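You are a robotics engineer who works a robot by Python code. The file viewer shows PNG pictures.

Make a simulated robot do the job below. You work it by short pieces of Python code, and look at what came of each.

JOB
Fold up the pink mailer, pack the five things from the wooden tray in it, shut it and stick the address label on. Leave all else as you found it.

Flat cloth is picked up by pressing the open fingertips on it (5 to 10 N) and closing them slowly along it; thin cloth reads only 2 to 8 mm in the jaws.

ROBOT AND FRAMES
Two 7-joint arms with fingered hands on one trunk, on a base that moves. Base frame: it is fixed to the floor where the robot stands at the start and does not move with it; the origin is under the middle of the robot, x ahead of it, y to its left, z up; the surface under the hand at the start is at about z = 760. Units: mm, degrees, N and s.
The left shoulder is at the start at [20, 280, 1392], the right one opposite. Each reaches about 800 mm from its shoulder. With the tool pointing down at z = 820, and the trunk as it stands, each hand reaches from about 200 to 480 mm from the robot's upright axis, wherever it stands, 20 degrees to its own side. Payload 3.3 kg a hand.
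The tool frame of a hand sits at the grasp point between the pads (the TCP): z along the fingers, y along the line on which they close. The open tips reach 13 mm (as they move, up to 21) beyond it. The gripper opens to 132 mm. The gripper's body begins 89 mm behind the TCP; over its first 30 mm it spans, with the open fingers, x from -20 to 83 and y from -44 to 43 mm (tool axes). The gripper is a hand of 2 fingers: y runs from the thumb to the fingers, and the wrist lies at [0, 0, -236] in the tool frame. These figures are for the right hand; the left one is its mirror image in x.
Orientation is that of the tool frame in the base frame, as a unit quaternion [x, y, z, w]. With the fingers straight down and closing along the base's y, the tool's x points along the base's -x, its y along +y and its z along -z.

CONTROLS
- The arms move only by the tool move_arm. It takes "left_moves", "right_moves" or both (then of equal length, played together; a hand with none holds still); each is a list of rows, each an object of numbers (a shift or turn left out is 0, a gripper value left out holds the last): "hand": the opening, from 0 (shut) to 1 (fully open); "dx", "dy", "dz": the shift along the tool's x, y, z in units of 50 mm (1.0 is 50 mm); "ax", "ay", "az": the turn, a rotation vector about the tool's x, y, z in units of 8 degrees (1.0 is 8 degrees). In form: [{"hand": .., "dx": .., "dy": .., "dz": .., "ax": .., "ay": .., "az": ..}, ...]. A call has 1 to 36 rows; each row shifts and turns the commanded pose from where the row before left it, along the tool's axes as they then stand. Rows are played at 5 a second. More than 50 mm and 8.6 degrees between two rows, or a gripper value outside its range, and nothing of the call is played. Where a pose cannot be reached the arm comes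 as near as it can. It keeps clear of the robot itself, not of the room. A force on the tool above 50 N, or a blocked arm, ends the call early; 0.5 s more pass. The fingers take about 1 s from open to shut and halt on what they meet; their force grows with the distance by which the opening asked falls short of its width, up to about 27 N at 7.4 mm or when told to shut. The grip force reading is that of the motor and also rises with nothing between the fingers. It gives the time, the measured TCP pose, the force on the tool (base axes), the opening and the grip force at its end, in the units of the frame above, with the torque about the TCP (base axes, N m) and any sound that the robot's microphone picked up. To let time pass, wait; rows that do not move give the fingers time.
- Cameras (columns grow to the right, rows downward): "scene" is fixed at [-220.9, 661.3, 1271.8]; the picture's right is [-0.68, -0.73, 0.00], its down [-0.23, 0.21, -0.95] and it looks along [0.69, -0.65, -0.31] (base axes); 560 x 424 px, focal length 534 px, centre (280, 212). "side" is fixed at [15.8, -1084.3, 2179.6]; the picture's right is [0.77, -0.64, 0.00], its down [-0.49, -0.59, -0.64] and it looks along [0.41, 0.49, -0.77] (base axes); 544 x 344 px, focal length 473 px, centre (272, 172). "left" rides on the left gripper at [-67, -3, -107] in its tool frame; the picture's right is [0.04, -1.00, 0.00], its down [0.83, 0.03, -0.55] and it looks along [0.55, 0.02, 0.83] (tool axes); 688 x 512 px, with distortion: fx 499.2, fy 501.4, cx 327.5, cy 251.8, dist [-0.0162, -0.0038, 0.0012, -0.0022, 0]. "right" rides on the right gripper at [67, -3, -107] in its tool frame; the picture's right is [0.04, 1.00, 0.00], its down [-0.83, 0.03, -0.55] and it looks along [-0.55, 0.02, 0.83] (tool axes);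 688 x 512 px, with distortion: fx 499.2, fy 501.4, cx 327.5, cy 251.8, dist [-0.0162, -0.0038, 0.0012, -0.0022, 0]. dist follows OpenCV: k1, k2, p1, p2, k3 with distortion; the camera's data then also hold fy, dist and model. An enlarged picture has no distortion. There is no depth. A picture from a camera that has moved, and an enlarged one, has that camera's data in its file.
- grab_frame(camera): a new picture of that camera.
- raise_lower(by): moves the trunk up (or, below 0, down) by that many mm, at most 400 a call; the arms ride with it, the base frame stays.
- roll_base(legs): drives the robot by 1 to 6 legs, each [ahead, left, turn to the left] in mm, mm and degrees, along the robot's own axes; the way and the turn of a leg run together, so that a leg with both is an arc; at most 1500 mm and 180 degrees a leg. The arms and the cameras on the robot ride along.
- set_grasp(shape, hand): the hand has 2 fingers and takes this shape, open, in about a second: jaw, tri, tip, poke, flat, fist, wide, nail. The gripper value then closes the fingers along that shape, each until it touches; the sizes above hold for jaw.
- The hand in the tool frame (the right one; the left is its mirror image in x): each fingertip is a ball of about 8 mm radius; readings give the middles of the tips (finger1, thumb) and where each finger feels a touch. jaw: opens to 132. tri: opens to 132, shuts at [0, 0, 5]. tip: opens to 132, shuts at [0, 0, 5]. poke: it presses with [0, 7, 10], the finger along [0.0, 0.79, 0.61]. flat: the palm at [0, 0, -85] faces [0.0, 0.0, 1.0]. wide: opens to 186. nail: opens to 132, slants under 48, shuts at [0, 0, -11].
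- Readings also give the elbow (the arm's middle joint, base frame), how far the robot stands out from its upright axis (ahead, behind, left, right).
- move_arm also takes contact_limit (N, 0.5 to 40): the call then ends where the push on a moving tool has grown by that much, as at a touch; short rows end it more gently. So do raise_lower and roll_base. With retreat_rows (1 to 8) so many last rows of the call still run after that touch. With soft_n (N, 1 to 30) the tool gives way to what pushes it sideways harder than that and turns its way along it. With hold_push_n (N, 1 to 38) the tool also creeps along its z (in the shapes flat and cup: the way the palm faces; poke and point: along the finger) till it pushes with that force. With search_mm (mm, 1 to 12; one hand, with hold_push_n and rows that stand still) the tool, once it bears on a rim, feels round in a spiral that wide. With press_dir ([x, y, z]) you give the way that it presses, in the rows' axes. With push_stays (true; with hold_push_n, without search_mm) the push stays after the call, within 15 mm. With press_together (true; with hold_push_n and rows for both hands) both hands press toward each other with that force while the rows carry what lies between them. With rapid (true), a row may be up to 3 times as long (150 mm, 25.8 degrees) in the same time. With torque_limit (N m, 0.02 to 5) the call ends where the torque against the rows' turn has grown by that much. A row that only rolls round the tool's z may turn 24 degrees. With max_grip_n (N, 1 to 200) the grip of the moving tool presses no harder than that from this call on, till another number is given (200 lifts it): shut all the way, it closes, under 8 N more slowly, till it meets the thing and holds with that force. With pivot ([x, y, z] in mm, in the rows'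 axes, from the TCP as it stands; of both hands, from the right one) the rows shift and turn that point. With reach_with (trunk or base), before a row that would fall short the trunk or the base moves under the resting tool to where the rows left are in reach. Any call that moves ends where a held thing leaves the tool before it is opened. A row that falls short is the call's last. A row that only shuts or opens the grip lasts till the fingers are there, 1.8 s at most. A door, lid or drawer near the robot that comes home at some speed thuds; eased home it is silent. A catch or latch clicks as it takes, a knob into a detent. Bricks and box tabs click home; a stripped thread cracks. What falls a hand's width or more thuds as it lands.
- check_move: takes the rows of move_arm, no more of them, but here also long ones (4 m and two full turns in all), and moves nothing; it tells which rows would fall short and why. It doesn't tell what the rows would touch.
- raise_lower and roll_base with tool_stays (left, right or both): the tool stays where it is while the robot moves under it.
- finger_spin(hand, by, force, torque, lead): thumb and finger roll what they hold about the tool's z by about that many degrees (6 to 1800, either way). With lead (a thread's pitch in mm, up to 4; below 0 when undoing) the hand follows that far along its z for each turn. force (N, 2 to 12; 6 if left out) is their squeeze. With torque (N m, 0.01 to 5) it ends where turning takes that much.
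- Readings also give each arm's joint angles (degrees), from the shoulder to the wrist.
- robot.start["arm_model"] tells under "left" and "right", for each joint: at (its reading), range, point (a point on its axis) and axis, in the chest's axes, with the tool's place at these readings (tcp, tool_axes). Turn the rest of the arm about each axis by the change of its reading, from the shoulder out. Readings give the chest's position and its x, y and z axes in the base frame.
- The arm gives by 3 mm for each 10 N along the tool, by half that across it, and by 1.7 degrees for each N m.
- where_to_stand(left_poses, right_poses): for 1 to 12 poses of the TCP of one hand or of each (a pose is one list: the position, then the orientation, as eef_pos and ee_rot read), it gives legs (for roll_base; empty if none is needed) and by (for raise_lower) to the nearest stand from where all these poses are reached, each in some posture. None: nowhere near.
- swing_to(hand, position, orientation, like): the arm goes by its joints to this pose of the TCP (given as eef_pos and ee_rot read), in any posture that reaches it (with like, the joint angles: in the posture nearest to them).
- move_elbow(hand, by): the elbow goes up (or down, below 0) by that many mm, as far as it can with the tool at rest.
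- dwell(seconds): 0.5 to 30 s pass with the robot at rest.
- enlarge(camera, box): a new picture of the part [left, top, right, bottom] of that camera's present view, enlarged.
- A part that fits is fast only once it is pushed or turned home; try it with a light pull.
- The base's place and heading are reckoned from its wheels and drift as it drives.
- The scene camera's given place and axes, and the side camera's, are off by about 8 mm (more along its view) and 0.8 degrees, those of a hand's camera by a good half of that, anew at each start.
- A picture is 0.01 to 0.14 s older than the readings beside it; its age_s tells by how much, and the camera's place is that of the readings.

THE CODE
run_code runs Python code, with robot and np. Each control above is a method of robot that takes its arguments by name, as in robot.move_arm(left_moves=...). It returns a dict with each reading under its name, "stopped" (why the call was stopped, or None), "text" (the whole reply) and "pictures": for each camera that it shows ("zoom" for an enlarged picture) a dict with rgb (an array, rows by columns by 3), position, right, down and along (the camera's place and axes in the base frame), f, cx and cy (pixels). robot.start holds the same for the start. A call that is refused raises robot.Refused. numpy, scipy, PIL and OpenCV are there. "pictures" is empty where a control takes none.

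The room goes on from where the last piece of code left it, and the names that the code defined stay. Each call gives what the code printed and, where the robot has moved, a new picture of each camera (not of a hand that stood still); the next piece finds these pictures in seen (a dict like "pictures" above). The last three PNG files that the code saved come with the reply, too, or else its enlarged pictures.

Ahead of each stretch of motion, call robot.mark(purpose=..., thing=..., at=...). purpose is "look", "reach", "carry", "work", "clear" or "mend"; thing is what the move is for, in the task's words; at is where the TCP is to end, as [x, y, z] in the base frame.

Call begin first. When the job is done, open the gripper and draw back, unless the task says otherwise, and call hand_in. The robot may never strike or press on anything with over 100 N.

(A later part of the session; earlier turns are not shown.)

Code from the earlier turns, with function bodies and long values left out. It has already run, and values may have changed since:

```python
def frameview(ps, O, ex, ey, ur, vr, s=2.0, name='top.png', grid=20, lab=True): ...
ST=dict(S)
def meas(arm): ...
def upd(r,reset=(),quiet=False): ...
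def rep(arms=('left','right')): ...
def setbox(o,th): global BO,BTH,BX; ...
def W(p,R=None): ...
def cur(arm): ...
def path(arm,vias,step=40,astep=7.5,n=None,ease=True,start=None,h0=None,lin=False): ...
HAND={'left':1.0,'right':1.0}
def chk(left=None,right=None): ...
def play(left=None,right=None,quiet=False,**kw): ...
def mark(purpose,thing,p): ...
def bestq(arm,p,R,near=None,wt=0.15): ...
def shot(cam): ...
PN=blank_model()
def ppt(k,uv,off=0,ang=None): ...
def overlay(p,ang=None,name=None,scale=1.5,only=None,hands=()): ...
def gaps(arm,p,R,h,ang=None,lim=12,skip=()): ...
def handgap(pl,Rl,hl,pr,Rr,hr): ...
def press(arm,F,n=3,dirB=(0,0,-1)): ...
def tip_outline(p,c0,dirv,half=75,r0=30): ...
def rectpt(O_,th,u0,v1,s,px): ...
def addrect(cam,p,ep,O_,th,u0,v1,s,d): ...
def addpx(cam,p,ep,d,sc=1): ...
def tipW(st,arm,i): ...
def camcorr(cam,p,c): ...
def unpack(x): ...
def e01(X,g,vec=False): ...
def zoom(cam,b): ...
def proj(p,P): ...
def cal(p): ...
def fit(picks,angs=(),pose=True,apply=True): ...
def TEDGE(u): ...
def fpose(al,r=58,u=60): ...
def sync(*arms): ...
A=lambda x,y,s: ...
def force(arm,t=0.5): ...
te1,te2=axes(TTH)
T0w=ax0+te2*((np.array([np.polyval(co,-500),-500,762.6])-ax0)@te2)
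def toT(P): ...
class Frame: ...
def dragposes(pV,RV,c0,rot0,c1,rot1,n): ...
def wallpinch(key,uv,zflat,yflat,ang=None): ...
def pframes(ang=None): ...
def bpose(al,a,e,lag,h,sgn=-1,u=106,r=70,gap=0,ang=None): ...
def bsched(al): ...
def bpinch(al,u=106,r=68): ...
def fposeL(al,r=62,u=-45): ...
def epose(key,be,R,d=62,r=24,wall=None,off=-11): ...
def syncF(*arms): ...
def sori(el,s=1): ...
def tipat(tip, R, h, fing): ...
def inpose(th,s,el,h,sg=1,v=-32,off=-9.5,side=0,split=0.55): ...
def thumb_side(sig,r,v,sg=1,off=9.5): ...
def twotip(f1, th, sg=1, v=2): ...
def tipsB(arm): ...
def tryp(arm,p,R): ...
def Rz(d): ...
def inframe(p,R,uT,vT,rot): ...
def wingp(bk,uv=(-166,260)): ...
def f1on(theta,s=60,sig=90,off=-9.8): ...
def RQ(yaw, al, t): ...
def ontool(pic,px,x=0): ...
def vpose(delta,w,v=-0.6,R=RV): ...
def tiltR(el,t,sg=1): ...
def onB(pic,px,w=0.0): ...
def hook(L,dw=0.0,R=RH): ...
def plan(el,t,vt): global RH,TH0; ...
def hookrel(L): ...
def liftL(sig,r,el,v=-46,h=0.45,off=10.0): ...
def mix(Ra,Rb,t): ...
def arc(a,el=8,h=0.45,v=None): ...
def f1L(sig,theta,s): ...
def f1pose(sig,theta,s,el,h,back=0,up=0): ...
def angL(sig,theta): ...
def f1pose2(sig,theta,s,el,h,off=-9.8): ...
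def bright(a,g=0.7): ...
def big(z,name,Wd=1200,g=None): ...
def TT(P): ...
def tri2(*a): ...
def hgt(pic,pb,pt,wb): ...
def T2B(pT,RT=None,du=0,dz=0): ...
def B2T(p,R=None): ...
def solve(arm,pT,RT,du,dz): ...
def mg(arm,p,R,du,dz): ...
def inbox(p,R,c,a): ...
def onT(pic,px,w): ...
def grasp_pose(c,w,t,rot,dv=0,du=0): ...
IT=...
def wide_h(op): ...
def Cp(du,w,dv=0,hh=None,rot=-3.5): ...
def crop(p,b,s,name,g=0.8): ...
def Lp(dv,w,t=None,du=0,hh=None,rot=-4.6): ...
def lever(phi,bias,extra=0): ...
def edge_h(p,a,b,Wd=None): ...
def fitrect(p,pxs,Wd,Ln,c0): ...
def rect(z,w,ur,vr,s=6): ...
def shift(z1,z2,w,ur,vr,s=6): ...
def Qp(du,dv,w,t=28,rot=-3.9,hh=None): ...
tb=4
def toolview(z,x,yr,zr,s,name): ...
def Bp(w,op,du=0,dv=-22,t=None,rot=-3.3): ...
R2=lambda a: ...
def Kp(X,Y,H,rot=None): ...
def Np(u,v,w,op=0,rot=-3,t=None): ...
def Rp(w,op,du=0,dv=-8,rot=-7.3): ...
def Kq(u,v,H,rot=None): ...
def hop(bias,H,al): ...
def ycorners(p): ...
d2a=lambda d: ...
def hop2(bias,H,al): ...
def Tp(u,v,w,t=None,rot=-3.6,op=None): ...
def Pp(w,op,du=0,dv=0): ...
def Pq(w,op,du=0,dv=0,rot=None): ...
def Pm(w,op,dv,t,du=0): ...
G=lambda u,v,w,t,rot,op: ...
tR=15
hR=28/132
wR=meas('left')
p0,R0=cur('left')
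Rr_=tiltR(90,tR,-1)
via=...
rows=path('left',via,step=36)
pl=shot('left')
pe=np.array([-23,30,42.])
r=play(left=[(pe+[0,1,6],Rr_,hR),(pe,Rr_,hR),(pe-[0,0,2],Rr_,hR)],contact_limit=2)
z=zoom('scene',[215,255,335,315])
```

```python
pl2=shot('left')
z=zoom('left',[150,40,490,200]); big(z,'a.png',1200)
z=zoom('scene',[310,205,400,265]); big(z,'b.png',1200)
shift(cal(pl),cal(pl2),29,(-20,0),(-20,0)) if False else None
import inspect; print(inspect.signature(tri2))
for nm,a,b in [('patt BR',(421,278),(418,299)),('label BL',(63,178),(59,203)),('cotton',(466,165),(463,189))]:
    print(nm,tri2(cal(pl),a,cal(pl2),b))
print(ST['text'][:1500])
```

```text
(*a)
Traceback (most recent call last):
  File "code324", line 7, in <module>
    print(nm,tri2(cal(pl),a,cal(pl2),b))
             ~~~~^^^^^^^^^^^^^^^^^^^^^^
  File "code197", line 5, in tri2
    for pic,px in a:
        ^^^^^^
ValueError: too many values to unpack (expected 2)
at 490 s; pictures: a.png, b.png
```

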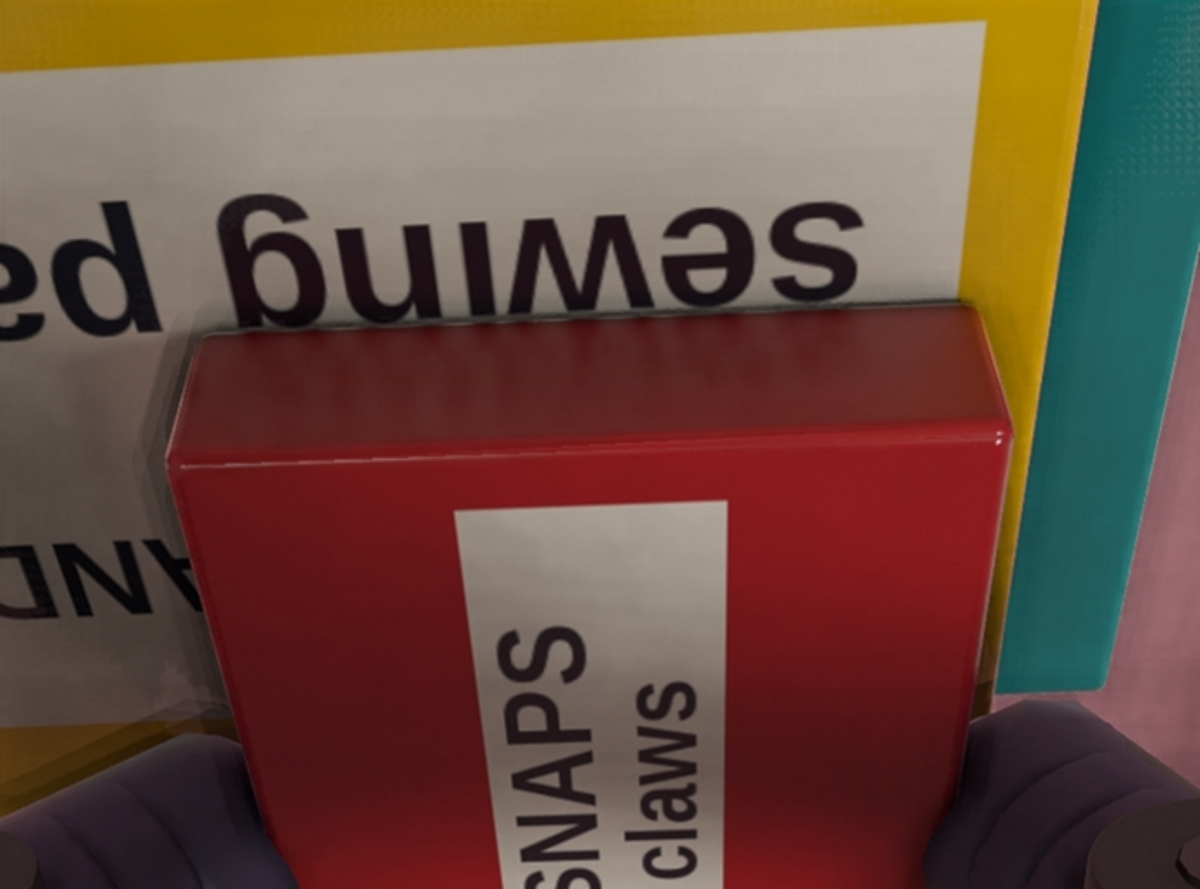

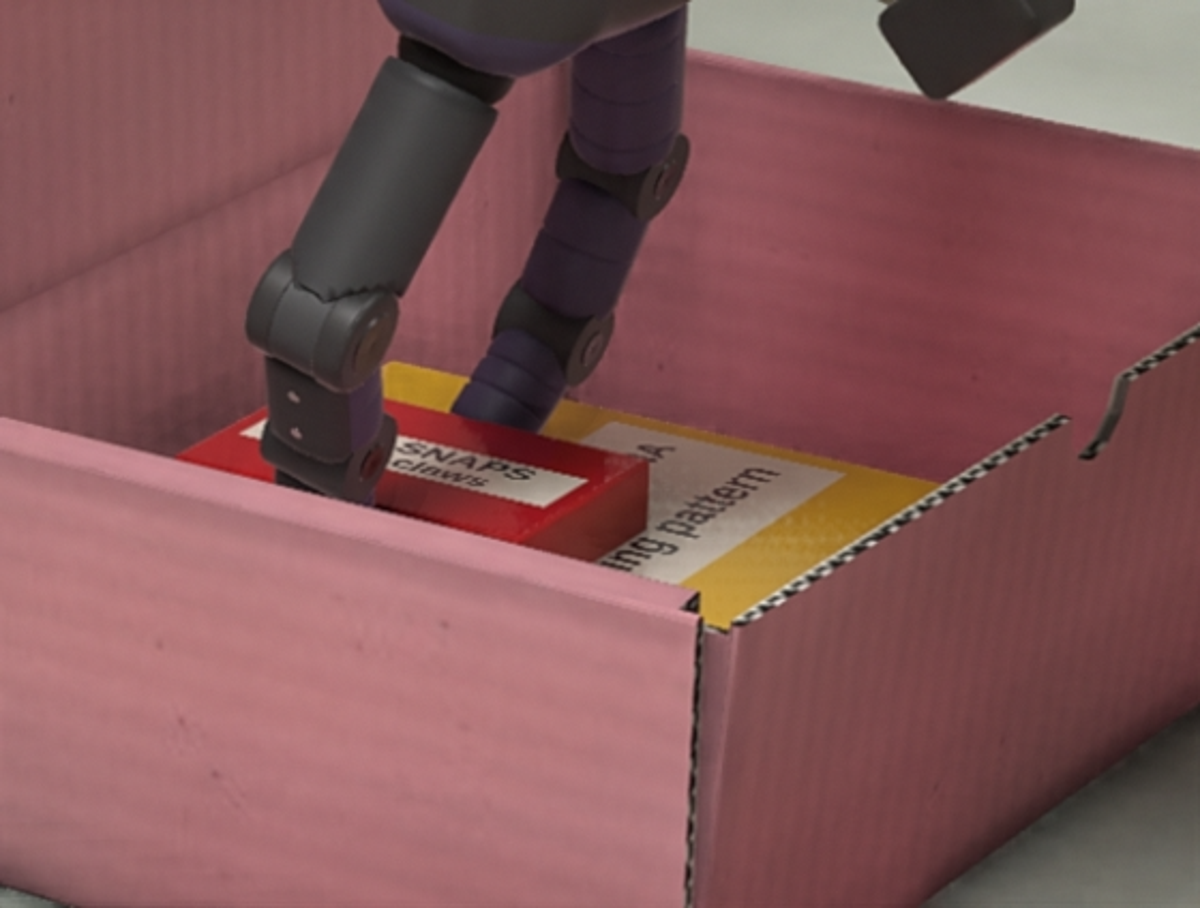

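```python
p0,R0=cur('left'); h1=56/132
mark('clear','pack of snaps',p0+[-10,-10,65])
r=play(left=[(p0,R0,h1)])
via=[(p0+[0,-2,22],R0,h1),(p0+[-14,-14,64],R0,90/132),(np.array([-110,2,122.]),tiltR(90,12,-1),1.0)]
rows=path('left',via,step=34,h0=h1)
for r_ in rows: print(r_[0].round(0),round(r_[2]*132),gaps('left',*r_,lim=25))
r=play(left=rows)
r=robot.set_grasp(shape='nail',hand='left'); upd(r); HAND['left']=1.0
cB=np.array([-398.,199.]); rotB=0.3
pg=Np(cB[0],cB[1],2,49,rotB); print(tb,pg[0])
mark('reach','bias binding',pg[0])
via=[(np.array([-200,10,120.]),tiltR(90,10,-1),75/132),(pg[0]+[8,-5,70],pg[1],49/132),(pg[0]+[0,0,26],pg[1],49/132)]
rows=path('left',via,step=30)
for r_ in rows: print(r_[0].round(0),round(r_[2]*132),gaps('left',*r_,lim=25))
chk(left=rows)
```

```text
left joints allow a turn about the tool's z of: [270.0, -90.0]
[-22.  28.  65.] 56 {}
[-27.  22.  95.] 73 {}
[-39.  15. 113.] 93 {}
[-61.   9. 119.] 109 {}
[-93.   4. 122.] 125 {}
[-110.    2.  122.] 132 {}
left joints allow a turn about the tool's z of: [250.0, -90.0]
4 [-270.527987     43.35612442    2.        ]
[-128.    2.  122.] 122 {}
[-156.    4.  122.] 105 {}
[-183.    7.  121.] 87 {}
[-207.   11.  119.] 73 {}
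[-231.   21.  108.] 64 {}
[-252.   32.   89.] 56 {}
[-264.   39.   68.] 49 {}
[-270.   43.   41.] 49 {}
[-271.   43.   28.] 49 {'table': (16.7, 't2.5')}
left_moves 9 every row is in reach
left fingertips at the last pose, as now bent (base frame): [[520.0, -83.0, 787.0], [484.0, 62.0, 788.0]]
at 494 s; pictures: scene, left, side
```

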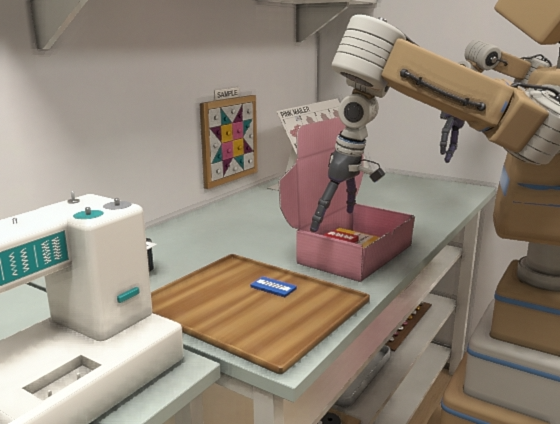

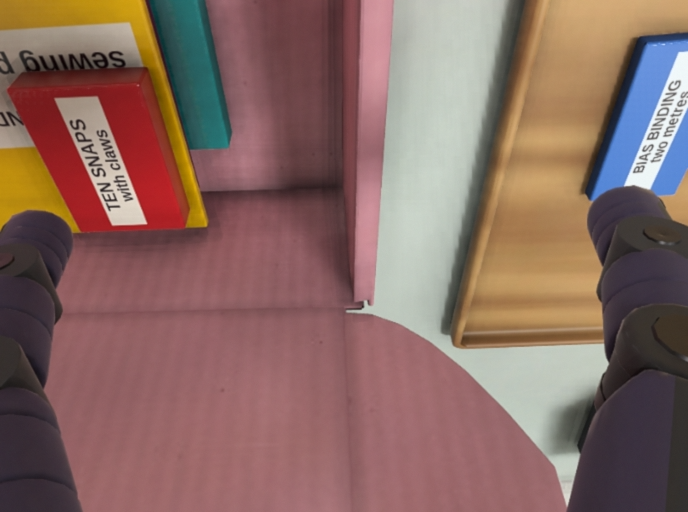

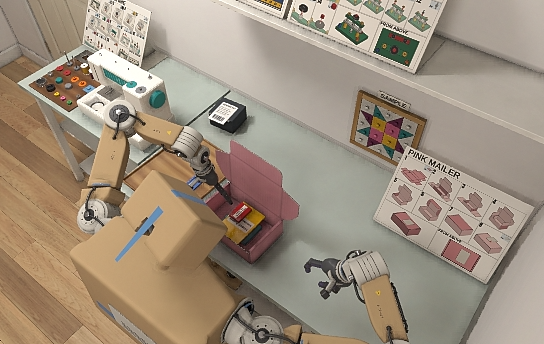

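```python
hs=[110,85,65,49,49,49,49,49,49]
rows=[(a,b,h/132) for (a,b,_),h in zip(rows,hs)]
r=play(left=rows)
print(r['stopped']); rep(['left']); print([TT(W(t)) for t in tipsB('left')])
pl=shot('left'); frameview([cal(pl)],T0w+[0,0,11.5],te1,te2,(-480,-310),(130,280),6,'a.png',10)
```

```text
left joints allow a turn about the tool's z of: [220.0, -140.0]
None
left t 496.3 box [-273.3   43.2   27.7] cmd-meas [2.8 0.1 0.3] ang 0.3 F [-0.1 -0.3  0.2] w 48.0 g 0.3 q [ 107   43 -123   82  -66   11   39]
[array([-370.2,  198.3,   36.7]), array([-434.7,  198.9,   34.7])]
at 496 s; pictures: scene, left, side, a.png
```

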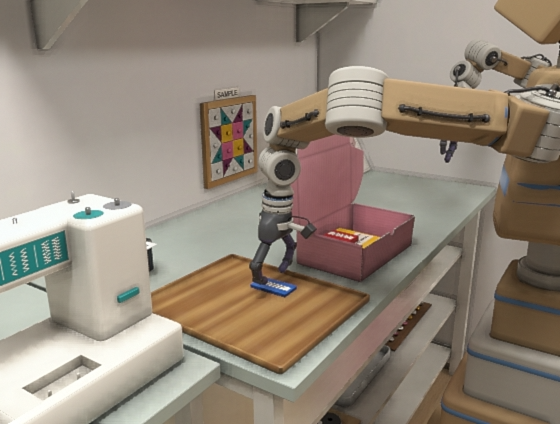

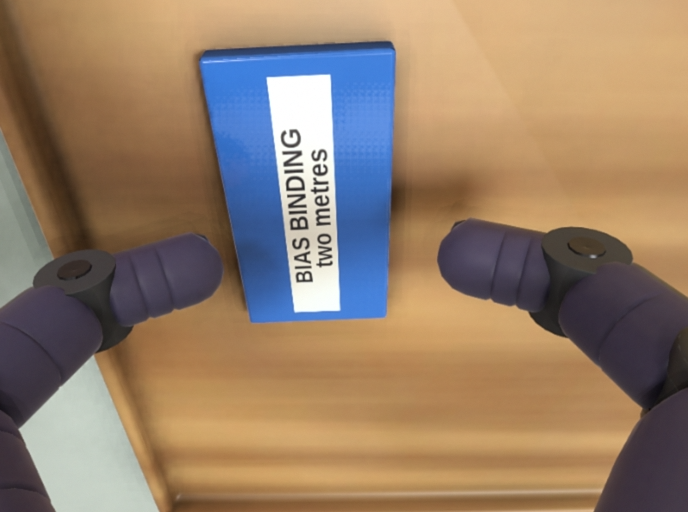

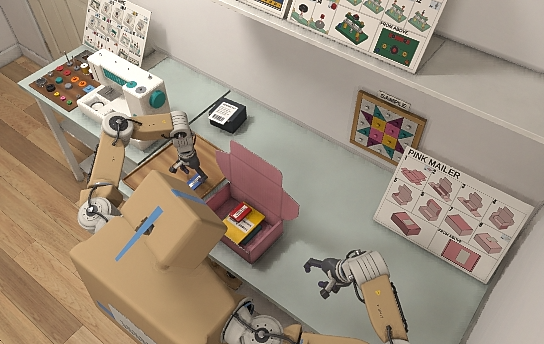

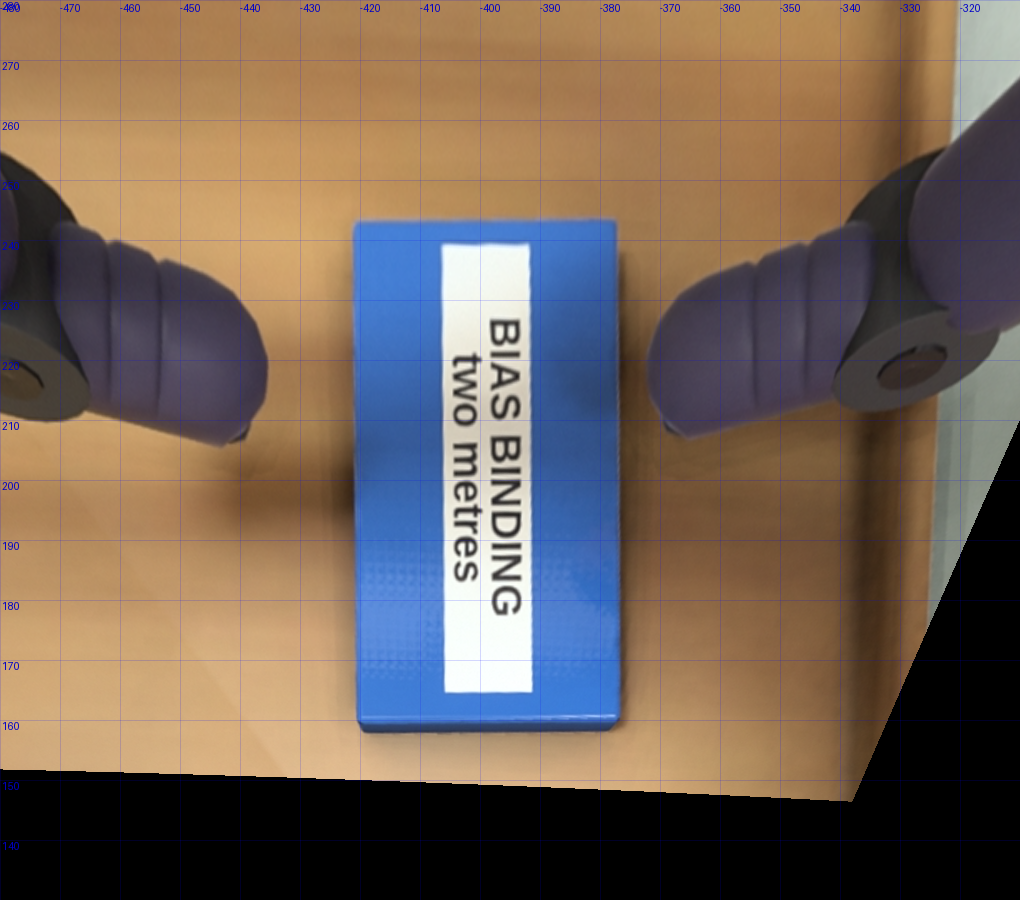

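```python
cB=np.array([-394.8,201.5])
mark('reach','bias binding',Np(cB[0],cB[1],3,49,rotB)[0])
r=play(left=[Np(cB[0],cB[1],19,49,rotB),Np(cB[0],cB[1],14.5,49,rotB)])
tp=[TT(W(t)) for t in tipsB('left')]; print(tp); du=-398.0-(tp[0][0]+tp[1][0])/2; print(du)
cB[0]+=du*0.8
r=play(left=[Np(cB[0],cB[1],12,49,rotB),Np(cB[0],cB[1],6,49,rotB),Np(cB[0],cB[1],0,49,rotB)],contact_limit=3)
print(r['stopped']); rep(['left']); print([TT(W(t)) for t in tipsB('left')])
```

```text
left joints allow a turn about the tool's z of: [220.0, -140.0]
[array([-364.2,  200.3,   26.2]), array([-430.2,  199.6,   27.9])]
-0.8000000000000114
left joints allow a turn about the tool's z of: [220.0, -140.0]
None
left t 498.3 box [-269.6   45.9    1.4] cmd-meas [ 1.6  0.1 -1.4] ang 0.3 F [-1.2 -0.4  0.8] w 49.4 g 0.1 q [ 103   41 -123   80  -63    9   39]
[array([-365.2,  200.5,   12.3]), array([-430.2,  200. ,   12.7])]
at 498 s; pictures: scene, left, side
```

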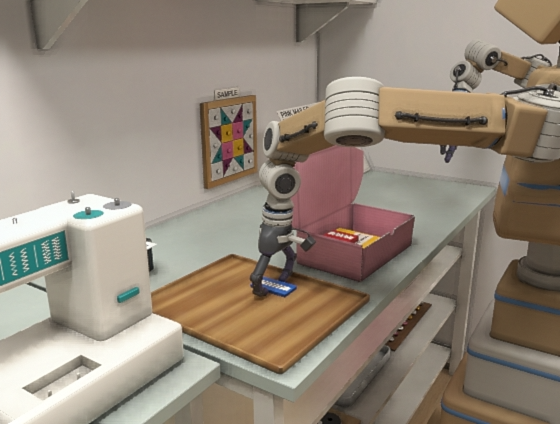

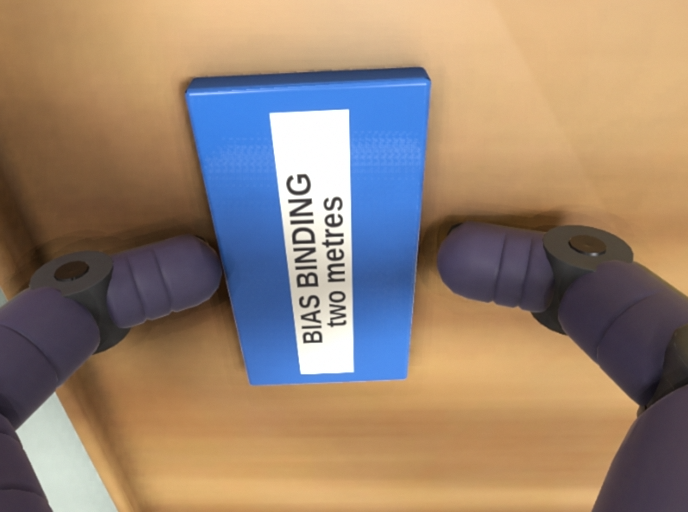

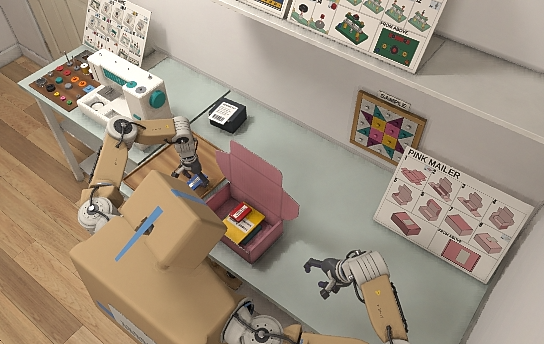

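```python
p0,R0=cur('left')
mark('reach','bias binding',p0)
r=play(left=[(p0,R0,49/132)]*2+[(p0,R0,0.0)]*5,hold_push_n=4,max_grip_n=7)
print(r['stopped']); rep(['left']); print([TT(W(t)) for t in tipsB('left')])
sync('left'); p0,R0=cur('left')
if 30<ST['left_width']<47 and ST['left_grasp_force']>4:
    mark('carry','bias binding',[28,-24,33])
    r=play(left=[(p0+[0,0,z_],R0,0.0) for z_ in (6,14,24)])
    print(r['stopped']); rep(['left'])
```

```text
left joints allow a turn about the tool's z of: [220.0, -140.0]
None
left t 501.0 box [-270.4   45.    -0.6] cmd-meas [0. 0. 0.] ang 0.0 F [ 0.3 -0.2  3.4] w 41.4 g 6.9 q [ 103   41 -122   80  -63    9   38]
[array([-368.7,  199.1,   10.6]), array([-425.8,  199.6,   11. ])]
left joints allow a turn about the tool's z of: [220.0, -140.0]
None
left t 502.0 box [-268.9   44.6   21.8] cmd-meas [-1.6  0.4  1.6] ang 0.0 F [-0.5 -0.8  0.6] w 41.0 g 6.8 q [ 106   42 -122   81  -66   10   39]
at 502 s; pictures: scene, left, side
```

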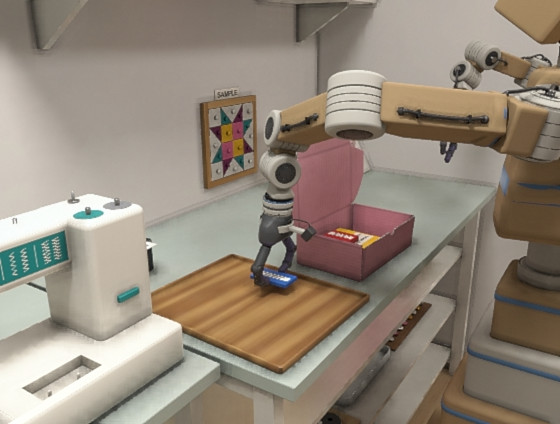

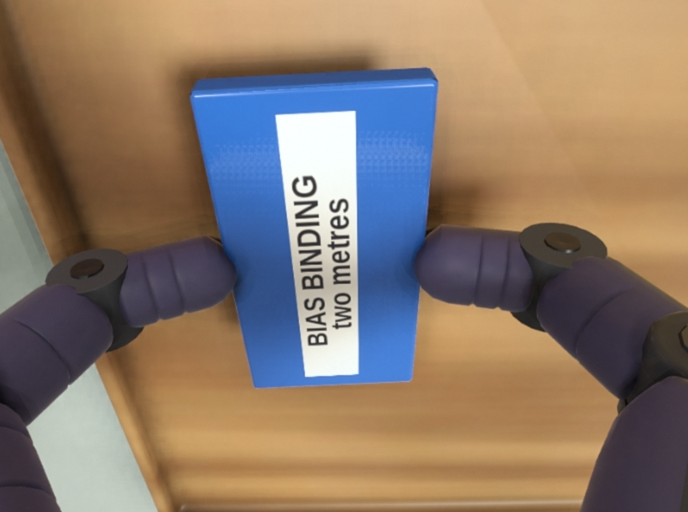

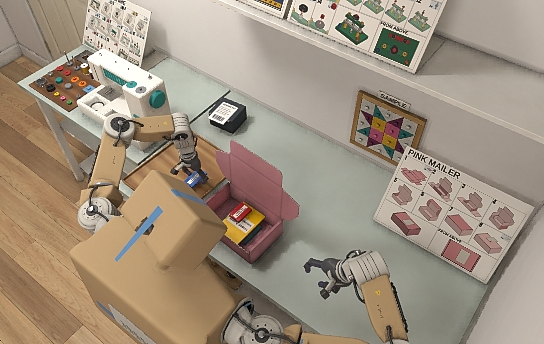

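```python
p0,R0=cur('left'); Rn=tiltR(90,tb,-1)
pe=np.array([27,-20,29.])
via=[(p0+[4,-8,35],R0,0.),(np.array([-235,14,102.]),mix(R0,Rn,.6),0.),(np.array([-150,0,110.]),Rn,0.),(np.array([-45,-12,108.]),Rn,0.),(pe+[-8,1,48],Rn,0.),(pe+[0,0,13],Rn,0.)]
rows=path('left',via,step=30)
for r_ in rows: print(r_[0].round(0),gaps('left',r_[0],r_[1],50/132,lim=25))
chk(left=rows)
mark('carry','bias binding',pe)
r=play(left=rows)
print(r['stopped']); rep(['left'])
pl=shot('left'); frameview([cal(pl)],BO+[0,0,31],BX[:,0],BX[:,1],(-120,120),(-100,100),4,'a.png',20)
```

```text
[-269.   42.   41.] {}
[-264.   34.   66.] {}
[-250.   22.   91.] {}
[-230.   13.  103.] {}
[-205.    7.  107.] {}
[-175.    3.  109.] {'sideL': (20.3, 'f2.5'), 'stripL': (20.3, 'f2.5'), 'inL': (23.9, 'f2.5')}
[-146.   -1.  110.] {'sideL': (22.3, 'f2.5'), 'stripL': (19.4, 'f2.5'), 'inL': (19.4, 'f2.5')}
[-118.   -4.  110.] {}
[-89.  -7. 109.] {'sideL': (17.8, 't2.5'), 'stripL': (17.3, 't2.5'), 'inL': (17.3, 't2.5')}
[-62. -10. 109.] {}
[-34. -13. 107.] {}
[ -5. -16.  96.] {}
[ 17. -19.  80.] {}
[ 26. -20.  56.] {}
[ 27. -20.  42.] {}
left_moves 15 every row is in reach
left fingertips at the last pose, as now bent (base frame): [[503.0, -346.0, 815.0], [492.0, -290.0, 816.0]]
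left joints allow a turn about the tool's z of: [270.0, -80.0]
None
left t 506.1 box [ 26.5 -17.5  42.3] cmd-meas [ 0.5 -2.5 -0.3] ang 0.3 F [0.2 0.4 0.5] w 41.0 g 6.4 q [ 108    6 -113   99  -66    7   90]
at 506 s; pictures: scene, left, side, a.png
```

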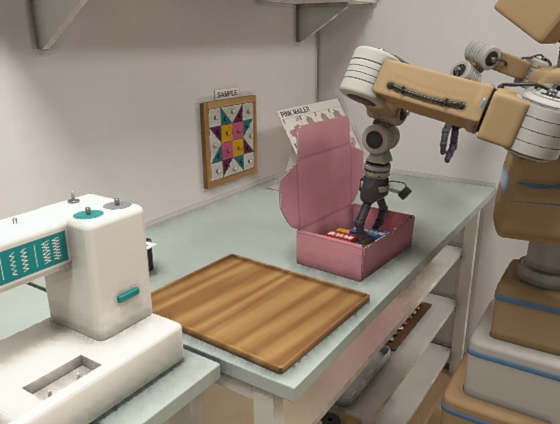

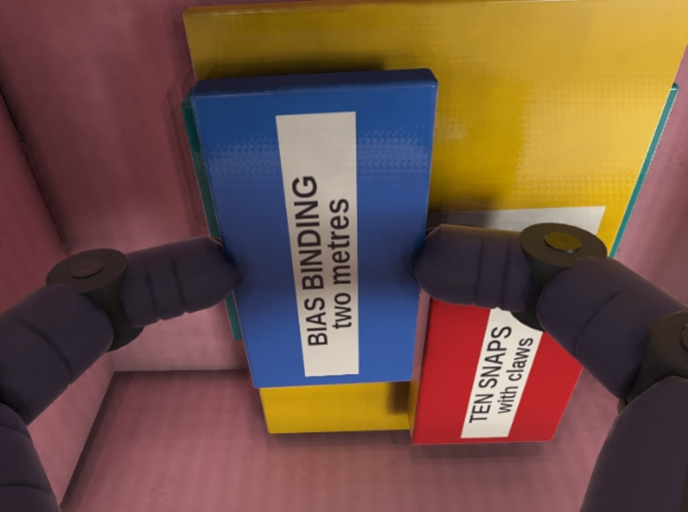

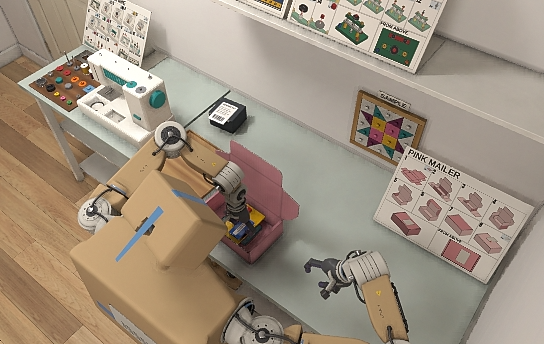

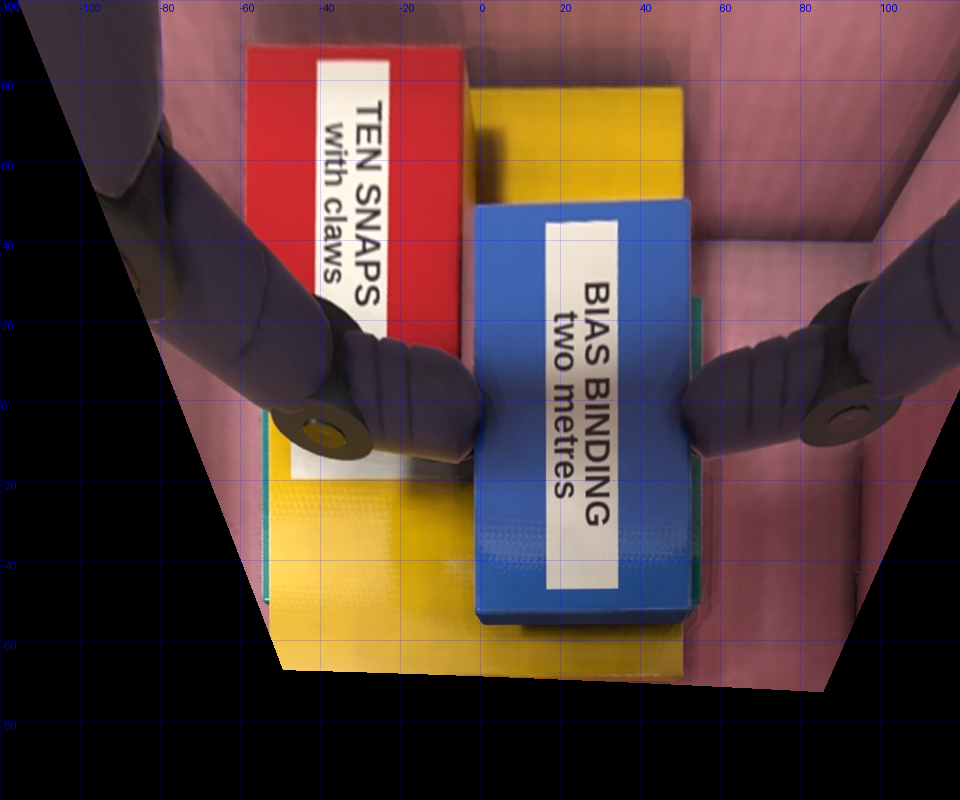

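```python
pe=np.array([27,-21,29.])
mark('carry','bias binding',pe)
r=play(left=[(pe+[0,0,7],Rn,0.),(pe+[0,0,2],Rn,0.),(pe-[0,0,3],Rn,0.)],contact_limit=2)
print(r['stopped']); rep(['left']); print(tipsB('left'))
z=zoom('left',[150,20,490,200]); big(z,'a.png',1200)
```

```text
STOPPED: stopped in row 3 (left hand): the force on the tool changed by as much as was asked; the commanded pose now lies on the row's line, as far along as the tool got
left joints allow a turn about the tool's z of: [270.0, -90.0]|stopped in row 3 (left hand): the force on the tool changed by as much as was asked; the commanded pose now lies on the row's line, as far along as the tool got
stopped in row 3 (left hand): the force on the tool changed by as much as was asked; the commanded pose now lies on the row's line, as far along as the tool got
left t 507.4 box [ 26.4 -19.   29.5] cmd-meas [0. 0. 0.] ang 0.0 F [-0.2  0.1  1.8] w 40.9 g 6.9 q [ 106    5 -114   99  -65    6   90]
[array([ 55.8, -19.7,  40.4]), array([ -0.8, -19.6,  41.1])]
at 507 s; pictures: scene, left, side, a.png
```

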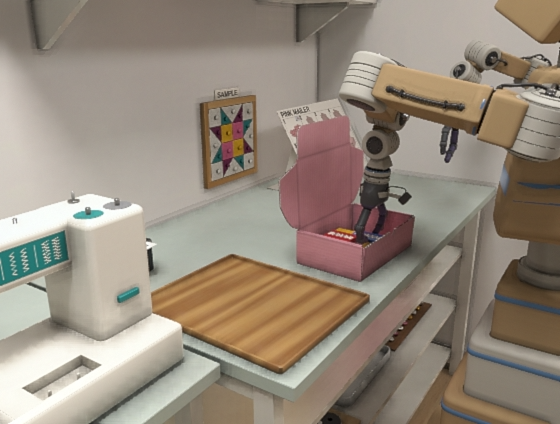

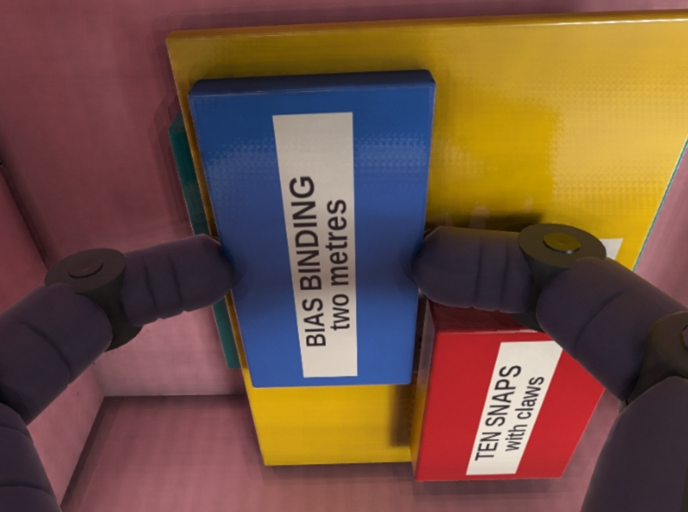

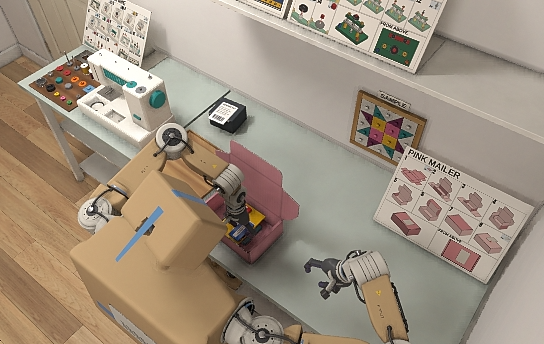

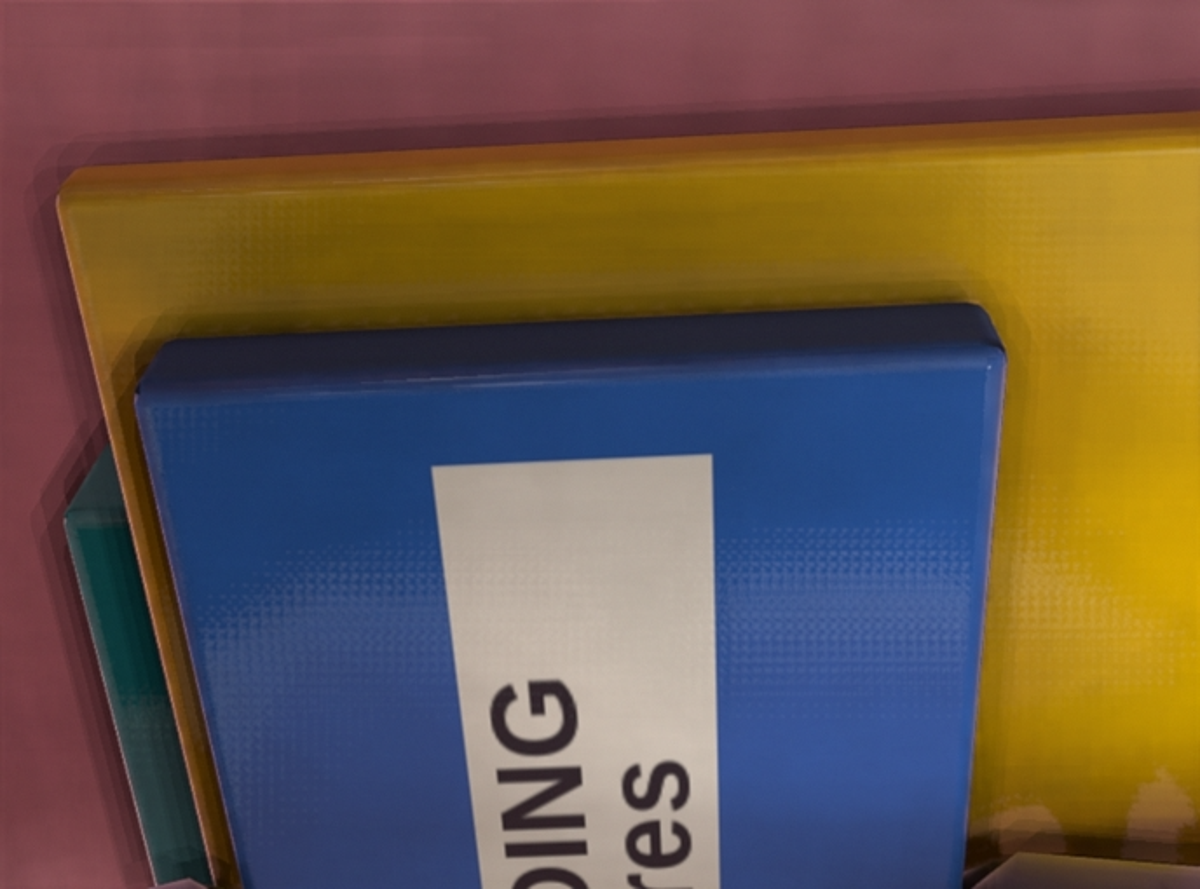

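```python
for k,v in PN.items(): print(k,v)
import inspect
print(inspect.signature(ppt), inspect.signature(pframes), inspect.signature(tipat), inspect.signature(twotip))
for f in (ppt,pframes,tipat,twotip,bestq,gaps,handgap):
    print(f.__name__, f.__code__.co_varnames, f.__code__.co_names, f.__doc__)
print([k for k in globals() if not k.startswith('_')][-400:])
```

```text
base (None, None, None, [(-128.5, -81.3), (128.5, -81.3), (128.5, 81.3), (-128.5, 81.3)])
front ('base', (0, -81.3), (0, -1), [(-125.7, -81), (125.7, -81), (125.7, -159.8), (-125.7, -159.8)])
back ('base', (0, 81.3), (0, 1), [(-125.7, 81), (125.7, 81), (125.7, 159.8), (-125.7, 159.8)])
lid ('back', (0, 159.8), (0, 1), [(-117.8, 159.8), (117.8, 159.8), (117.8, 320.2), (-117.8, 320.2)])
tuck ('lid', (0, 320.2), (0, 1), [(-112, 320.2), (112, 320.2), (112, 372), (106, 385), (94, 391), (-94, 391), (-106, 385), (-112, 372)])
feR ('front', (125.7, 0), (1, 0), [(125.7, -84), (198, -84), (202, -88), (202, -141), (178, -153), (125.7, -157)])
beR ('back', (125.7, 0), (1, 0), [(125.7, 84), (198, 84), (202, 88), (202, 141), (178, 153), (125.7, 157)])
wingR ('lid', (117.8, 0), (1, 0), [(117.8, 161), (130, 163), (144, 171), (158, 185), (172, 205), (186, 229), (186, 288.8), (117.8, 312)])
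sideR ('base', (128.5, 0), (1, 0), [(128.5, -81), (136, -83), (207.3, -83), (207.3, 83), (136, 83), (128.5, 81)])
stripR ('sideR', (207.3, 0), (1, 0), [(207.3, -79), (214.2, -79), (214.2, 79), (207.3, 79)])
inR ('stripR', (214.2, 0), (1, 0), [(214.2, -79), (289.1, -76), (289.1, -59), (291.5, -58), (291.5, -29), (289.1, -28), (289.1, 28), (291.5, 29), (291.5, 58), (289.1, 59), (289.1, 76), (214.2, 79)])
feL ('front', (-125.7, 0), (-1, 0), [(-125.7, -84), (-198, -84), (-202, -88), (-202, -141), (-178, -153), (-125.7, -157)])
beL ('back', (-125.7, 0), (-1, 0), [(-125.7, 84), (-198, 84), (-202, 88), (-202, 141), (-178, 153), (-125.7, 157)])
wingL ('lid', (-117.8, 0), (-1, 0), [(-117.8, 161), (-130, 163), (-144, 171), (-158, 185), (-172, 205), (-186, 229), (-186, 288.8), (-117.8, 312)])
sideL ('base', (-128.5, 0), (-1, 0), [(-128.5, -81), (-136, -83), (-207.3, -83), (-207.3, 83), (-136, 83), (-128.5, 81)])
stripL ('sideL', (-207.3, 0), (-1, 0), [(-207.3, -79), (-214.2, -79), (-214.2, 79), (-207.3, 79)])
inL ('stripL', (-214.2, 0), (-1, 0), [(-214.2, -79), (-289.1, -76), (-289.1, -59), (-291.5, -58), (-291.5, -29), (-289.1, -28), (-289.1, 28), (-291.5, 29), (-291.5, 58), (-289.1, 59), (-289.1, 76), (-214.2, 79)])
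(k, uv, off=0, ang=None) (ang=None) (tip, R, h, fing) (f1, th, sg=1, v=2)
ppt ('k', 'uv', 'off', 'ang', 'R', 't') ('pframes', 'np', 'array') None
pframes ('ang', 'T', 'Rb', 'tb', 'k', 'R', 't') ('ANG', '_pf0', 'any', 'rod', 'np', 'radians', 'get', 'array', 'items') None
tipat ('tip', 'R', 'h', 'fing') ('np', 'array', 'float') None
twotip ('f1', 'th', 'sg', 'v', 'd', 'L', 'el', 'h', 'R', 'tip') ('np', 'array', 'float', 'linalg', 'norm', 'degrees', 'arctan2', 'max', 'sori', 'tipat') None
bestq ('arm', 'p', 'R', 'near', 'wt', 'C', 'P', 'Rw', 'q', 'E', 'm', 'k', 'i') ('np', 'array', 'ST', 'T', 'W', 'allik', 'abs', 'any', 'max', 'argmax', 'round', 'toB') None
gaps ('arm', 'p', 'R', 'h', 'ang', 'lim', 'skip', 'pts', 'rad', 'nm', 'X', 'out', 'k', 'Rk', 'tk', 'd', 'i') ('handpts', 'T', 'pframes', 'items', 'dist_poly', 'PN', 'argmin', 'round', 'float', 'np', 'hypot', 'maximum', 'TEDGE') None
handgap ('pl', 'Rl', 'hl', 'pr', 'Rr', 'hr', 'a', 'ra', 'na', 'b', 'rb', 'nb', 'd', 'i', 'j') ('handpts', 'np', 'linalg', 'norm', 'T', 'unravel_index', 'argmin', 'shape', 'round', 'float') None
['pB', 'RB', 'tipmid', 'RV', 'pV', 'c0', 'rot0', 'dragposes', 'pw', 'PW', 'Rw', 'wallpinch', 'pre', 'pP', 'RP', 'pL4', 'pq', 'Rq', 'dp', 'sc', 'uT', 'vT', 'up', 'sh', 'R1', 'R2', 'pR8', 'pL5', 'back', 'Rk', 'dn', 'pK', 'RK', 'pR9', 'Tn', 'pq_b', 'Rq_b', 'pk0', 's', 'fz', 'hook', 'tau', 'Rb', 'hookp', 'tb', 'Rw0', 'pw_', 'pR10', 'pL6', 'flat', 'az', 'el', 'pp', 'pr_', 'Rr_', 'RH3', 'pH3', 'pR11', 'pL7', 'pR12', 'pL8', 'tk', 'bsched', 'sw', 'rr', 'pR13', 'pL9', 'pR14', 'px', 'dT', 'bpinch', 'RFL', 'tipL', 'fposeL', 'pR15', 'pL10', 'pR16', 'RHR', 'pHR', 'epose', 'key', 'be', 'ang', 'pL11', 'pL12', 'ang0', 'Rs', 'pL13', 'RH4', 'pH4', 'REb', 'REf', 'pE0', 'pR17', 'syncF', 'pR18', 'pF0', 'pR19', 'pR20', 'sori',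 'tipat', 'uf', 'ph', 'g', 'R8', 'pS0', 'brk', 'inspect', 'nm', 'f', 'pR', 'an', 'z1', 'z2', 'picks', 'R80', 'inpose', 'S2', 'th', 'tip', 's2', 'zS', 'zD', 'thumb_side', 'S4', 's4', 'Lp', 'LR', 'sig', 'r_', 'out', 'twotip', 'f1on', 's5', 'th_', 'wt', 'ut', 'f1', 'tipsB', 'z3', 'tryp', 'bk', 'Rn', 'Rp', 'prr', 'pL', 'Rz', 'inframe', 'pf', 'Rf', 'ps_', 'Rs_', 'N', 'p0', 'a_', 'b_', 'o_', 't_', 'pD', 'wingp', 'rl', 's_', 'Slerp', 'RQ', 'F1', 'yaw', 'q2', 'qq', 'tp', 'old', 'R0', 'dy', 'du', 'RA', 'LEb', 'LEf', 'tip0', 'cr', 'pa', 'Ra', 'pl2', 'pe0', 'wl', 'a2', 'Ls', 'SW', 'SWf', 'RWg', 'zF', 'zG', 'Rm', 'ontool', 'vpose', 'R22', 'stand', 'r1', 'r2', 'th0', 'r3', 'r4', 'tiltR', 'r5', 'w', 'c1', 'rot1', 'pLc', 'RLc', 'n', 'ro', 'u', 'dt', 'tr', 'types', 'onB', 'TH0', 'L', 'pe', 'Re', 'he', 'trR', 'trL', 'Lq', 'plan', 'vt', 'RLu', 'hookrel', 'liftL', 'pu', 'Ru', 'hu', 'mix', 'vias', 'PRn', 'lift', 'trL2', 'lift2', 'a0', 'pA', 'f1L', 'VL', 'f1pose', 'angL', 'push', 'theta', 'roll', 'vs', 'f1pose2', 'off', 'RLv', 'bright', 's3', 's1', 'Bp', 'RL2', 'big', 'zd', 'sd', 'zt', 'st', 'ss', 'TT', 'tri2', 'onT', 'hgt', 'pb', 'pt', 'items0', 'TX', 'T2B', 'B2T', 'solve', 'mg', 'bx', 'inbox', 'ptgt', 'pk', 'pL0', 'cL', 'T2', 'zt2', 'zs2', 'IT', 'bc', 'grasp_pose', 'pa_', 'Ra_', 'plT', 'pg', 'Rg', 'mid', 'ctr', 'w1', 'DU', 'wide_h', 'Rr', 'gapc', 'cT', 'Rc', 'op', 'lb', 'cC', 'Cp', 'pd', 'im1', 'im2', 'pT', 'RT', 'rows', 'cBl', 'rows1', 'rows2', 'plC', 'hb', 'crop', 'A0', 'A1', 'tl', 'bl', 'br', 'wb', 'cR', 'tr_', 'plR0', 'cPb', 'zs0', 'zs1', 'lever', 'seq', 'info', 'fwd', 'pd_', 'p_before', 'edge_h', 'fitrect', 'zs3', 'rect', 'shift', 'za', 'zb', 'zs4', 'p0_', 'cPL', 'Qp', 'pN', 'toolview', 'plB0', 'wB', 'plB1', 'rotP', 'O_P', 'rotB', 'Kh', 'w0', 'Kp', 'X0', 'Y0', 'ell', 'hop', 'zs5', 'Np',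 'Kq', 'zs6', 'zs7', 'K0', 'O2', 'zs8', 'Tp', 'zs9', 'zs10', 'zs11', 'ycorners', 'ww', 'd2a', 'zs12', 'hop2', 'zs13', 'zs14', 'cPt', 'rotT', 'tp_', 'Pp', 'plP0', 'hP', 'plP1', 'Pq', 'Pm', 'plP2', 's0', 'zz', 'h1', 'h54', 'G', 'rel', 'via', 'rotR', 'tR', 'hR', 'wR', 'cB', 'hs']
at 507 s; pictures: none, as the robot has not moved
```

```python
print(IT)
pl=shot('left'); frameview([cal(pl)],BO+[0,0,27],BX[:,0],BX[:,1],(-120,120),(-100,100),4,'a.png',10)
zS=zoom('scene',[265,105,425,285]); zD=zoom('side',[205,130,315,270])
overlay(cal(zS),name='b.png',scale=1.6); overlay(cal(zD),name='c.png',scale=1.6)
print(np.round(cur('right')[1],2), zS['rgb'].shape, zD['rgb'].shape)
```

```text
{'pattern': (-489.7, 152.5, -2.8, 104, 146, 9), 'towel': (-455.5, 315.5, -3.0, 130, 90, 17.5), 'cotton': (-580.5, 313, -2.0, 90, 129, 17.5), 'red': (-585.5, 195.5, 3.5, 48, 69, 17.5), 'blue': (-392.5, 96, 0.8, 43, 85, 13.3)}
[[ 0.05 -0.84 -0.54]
 [-1.   -0.04 -0.03]
 [ 0.    0.54 -0.84]] (424, 560, 3) (344, 544, 3)
at 507 s; pictures: a.png, b.png, c.png
```

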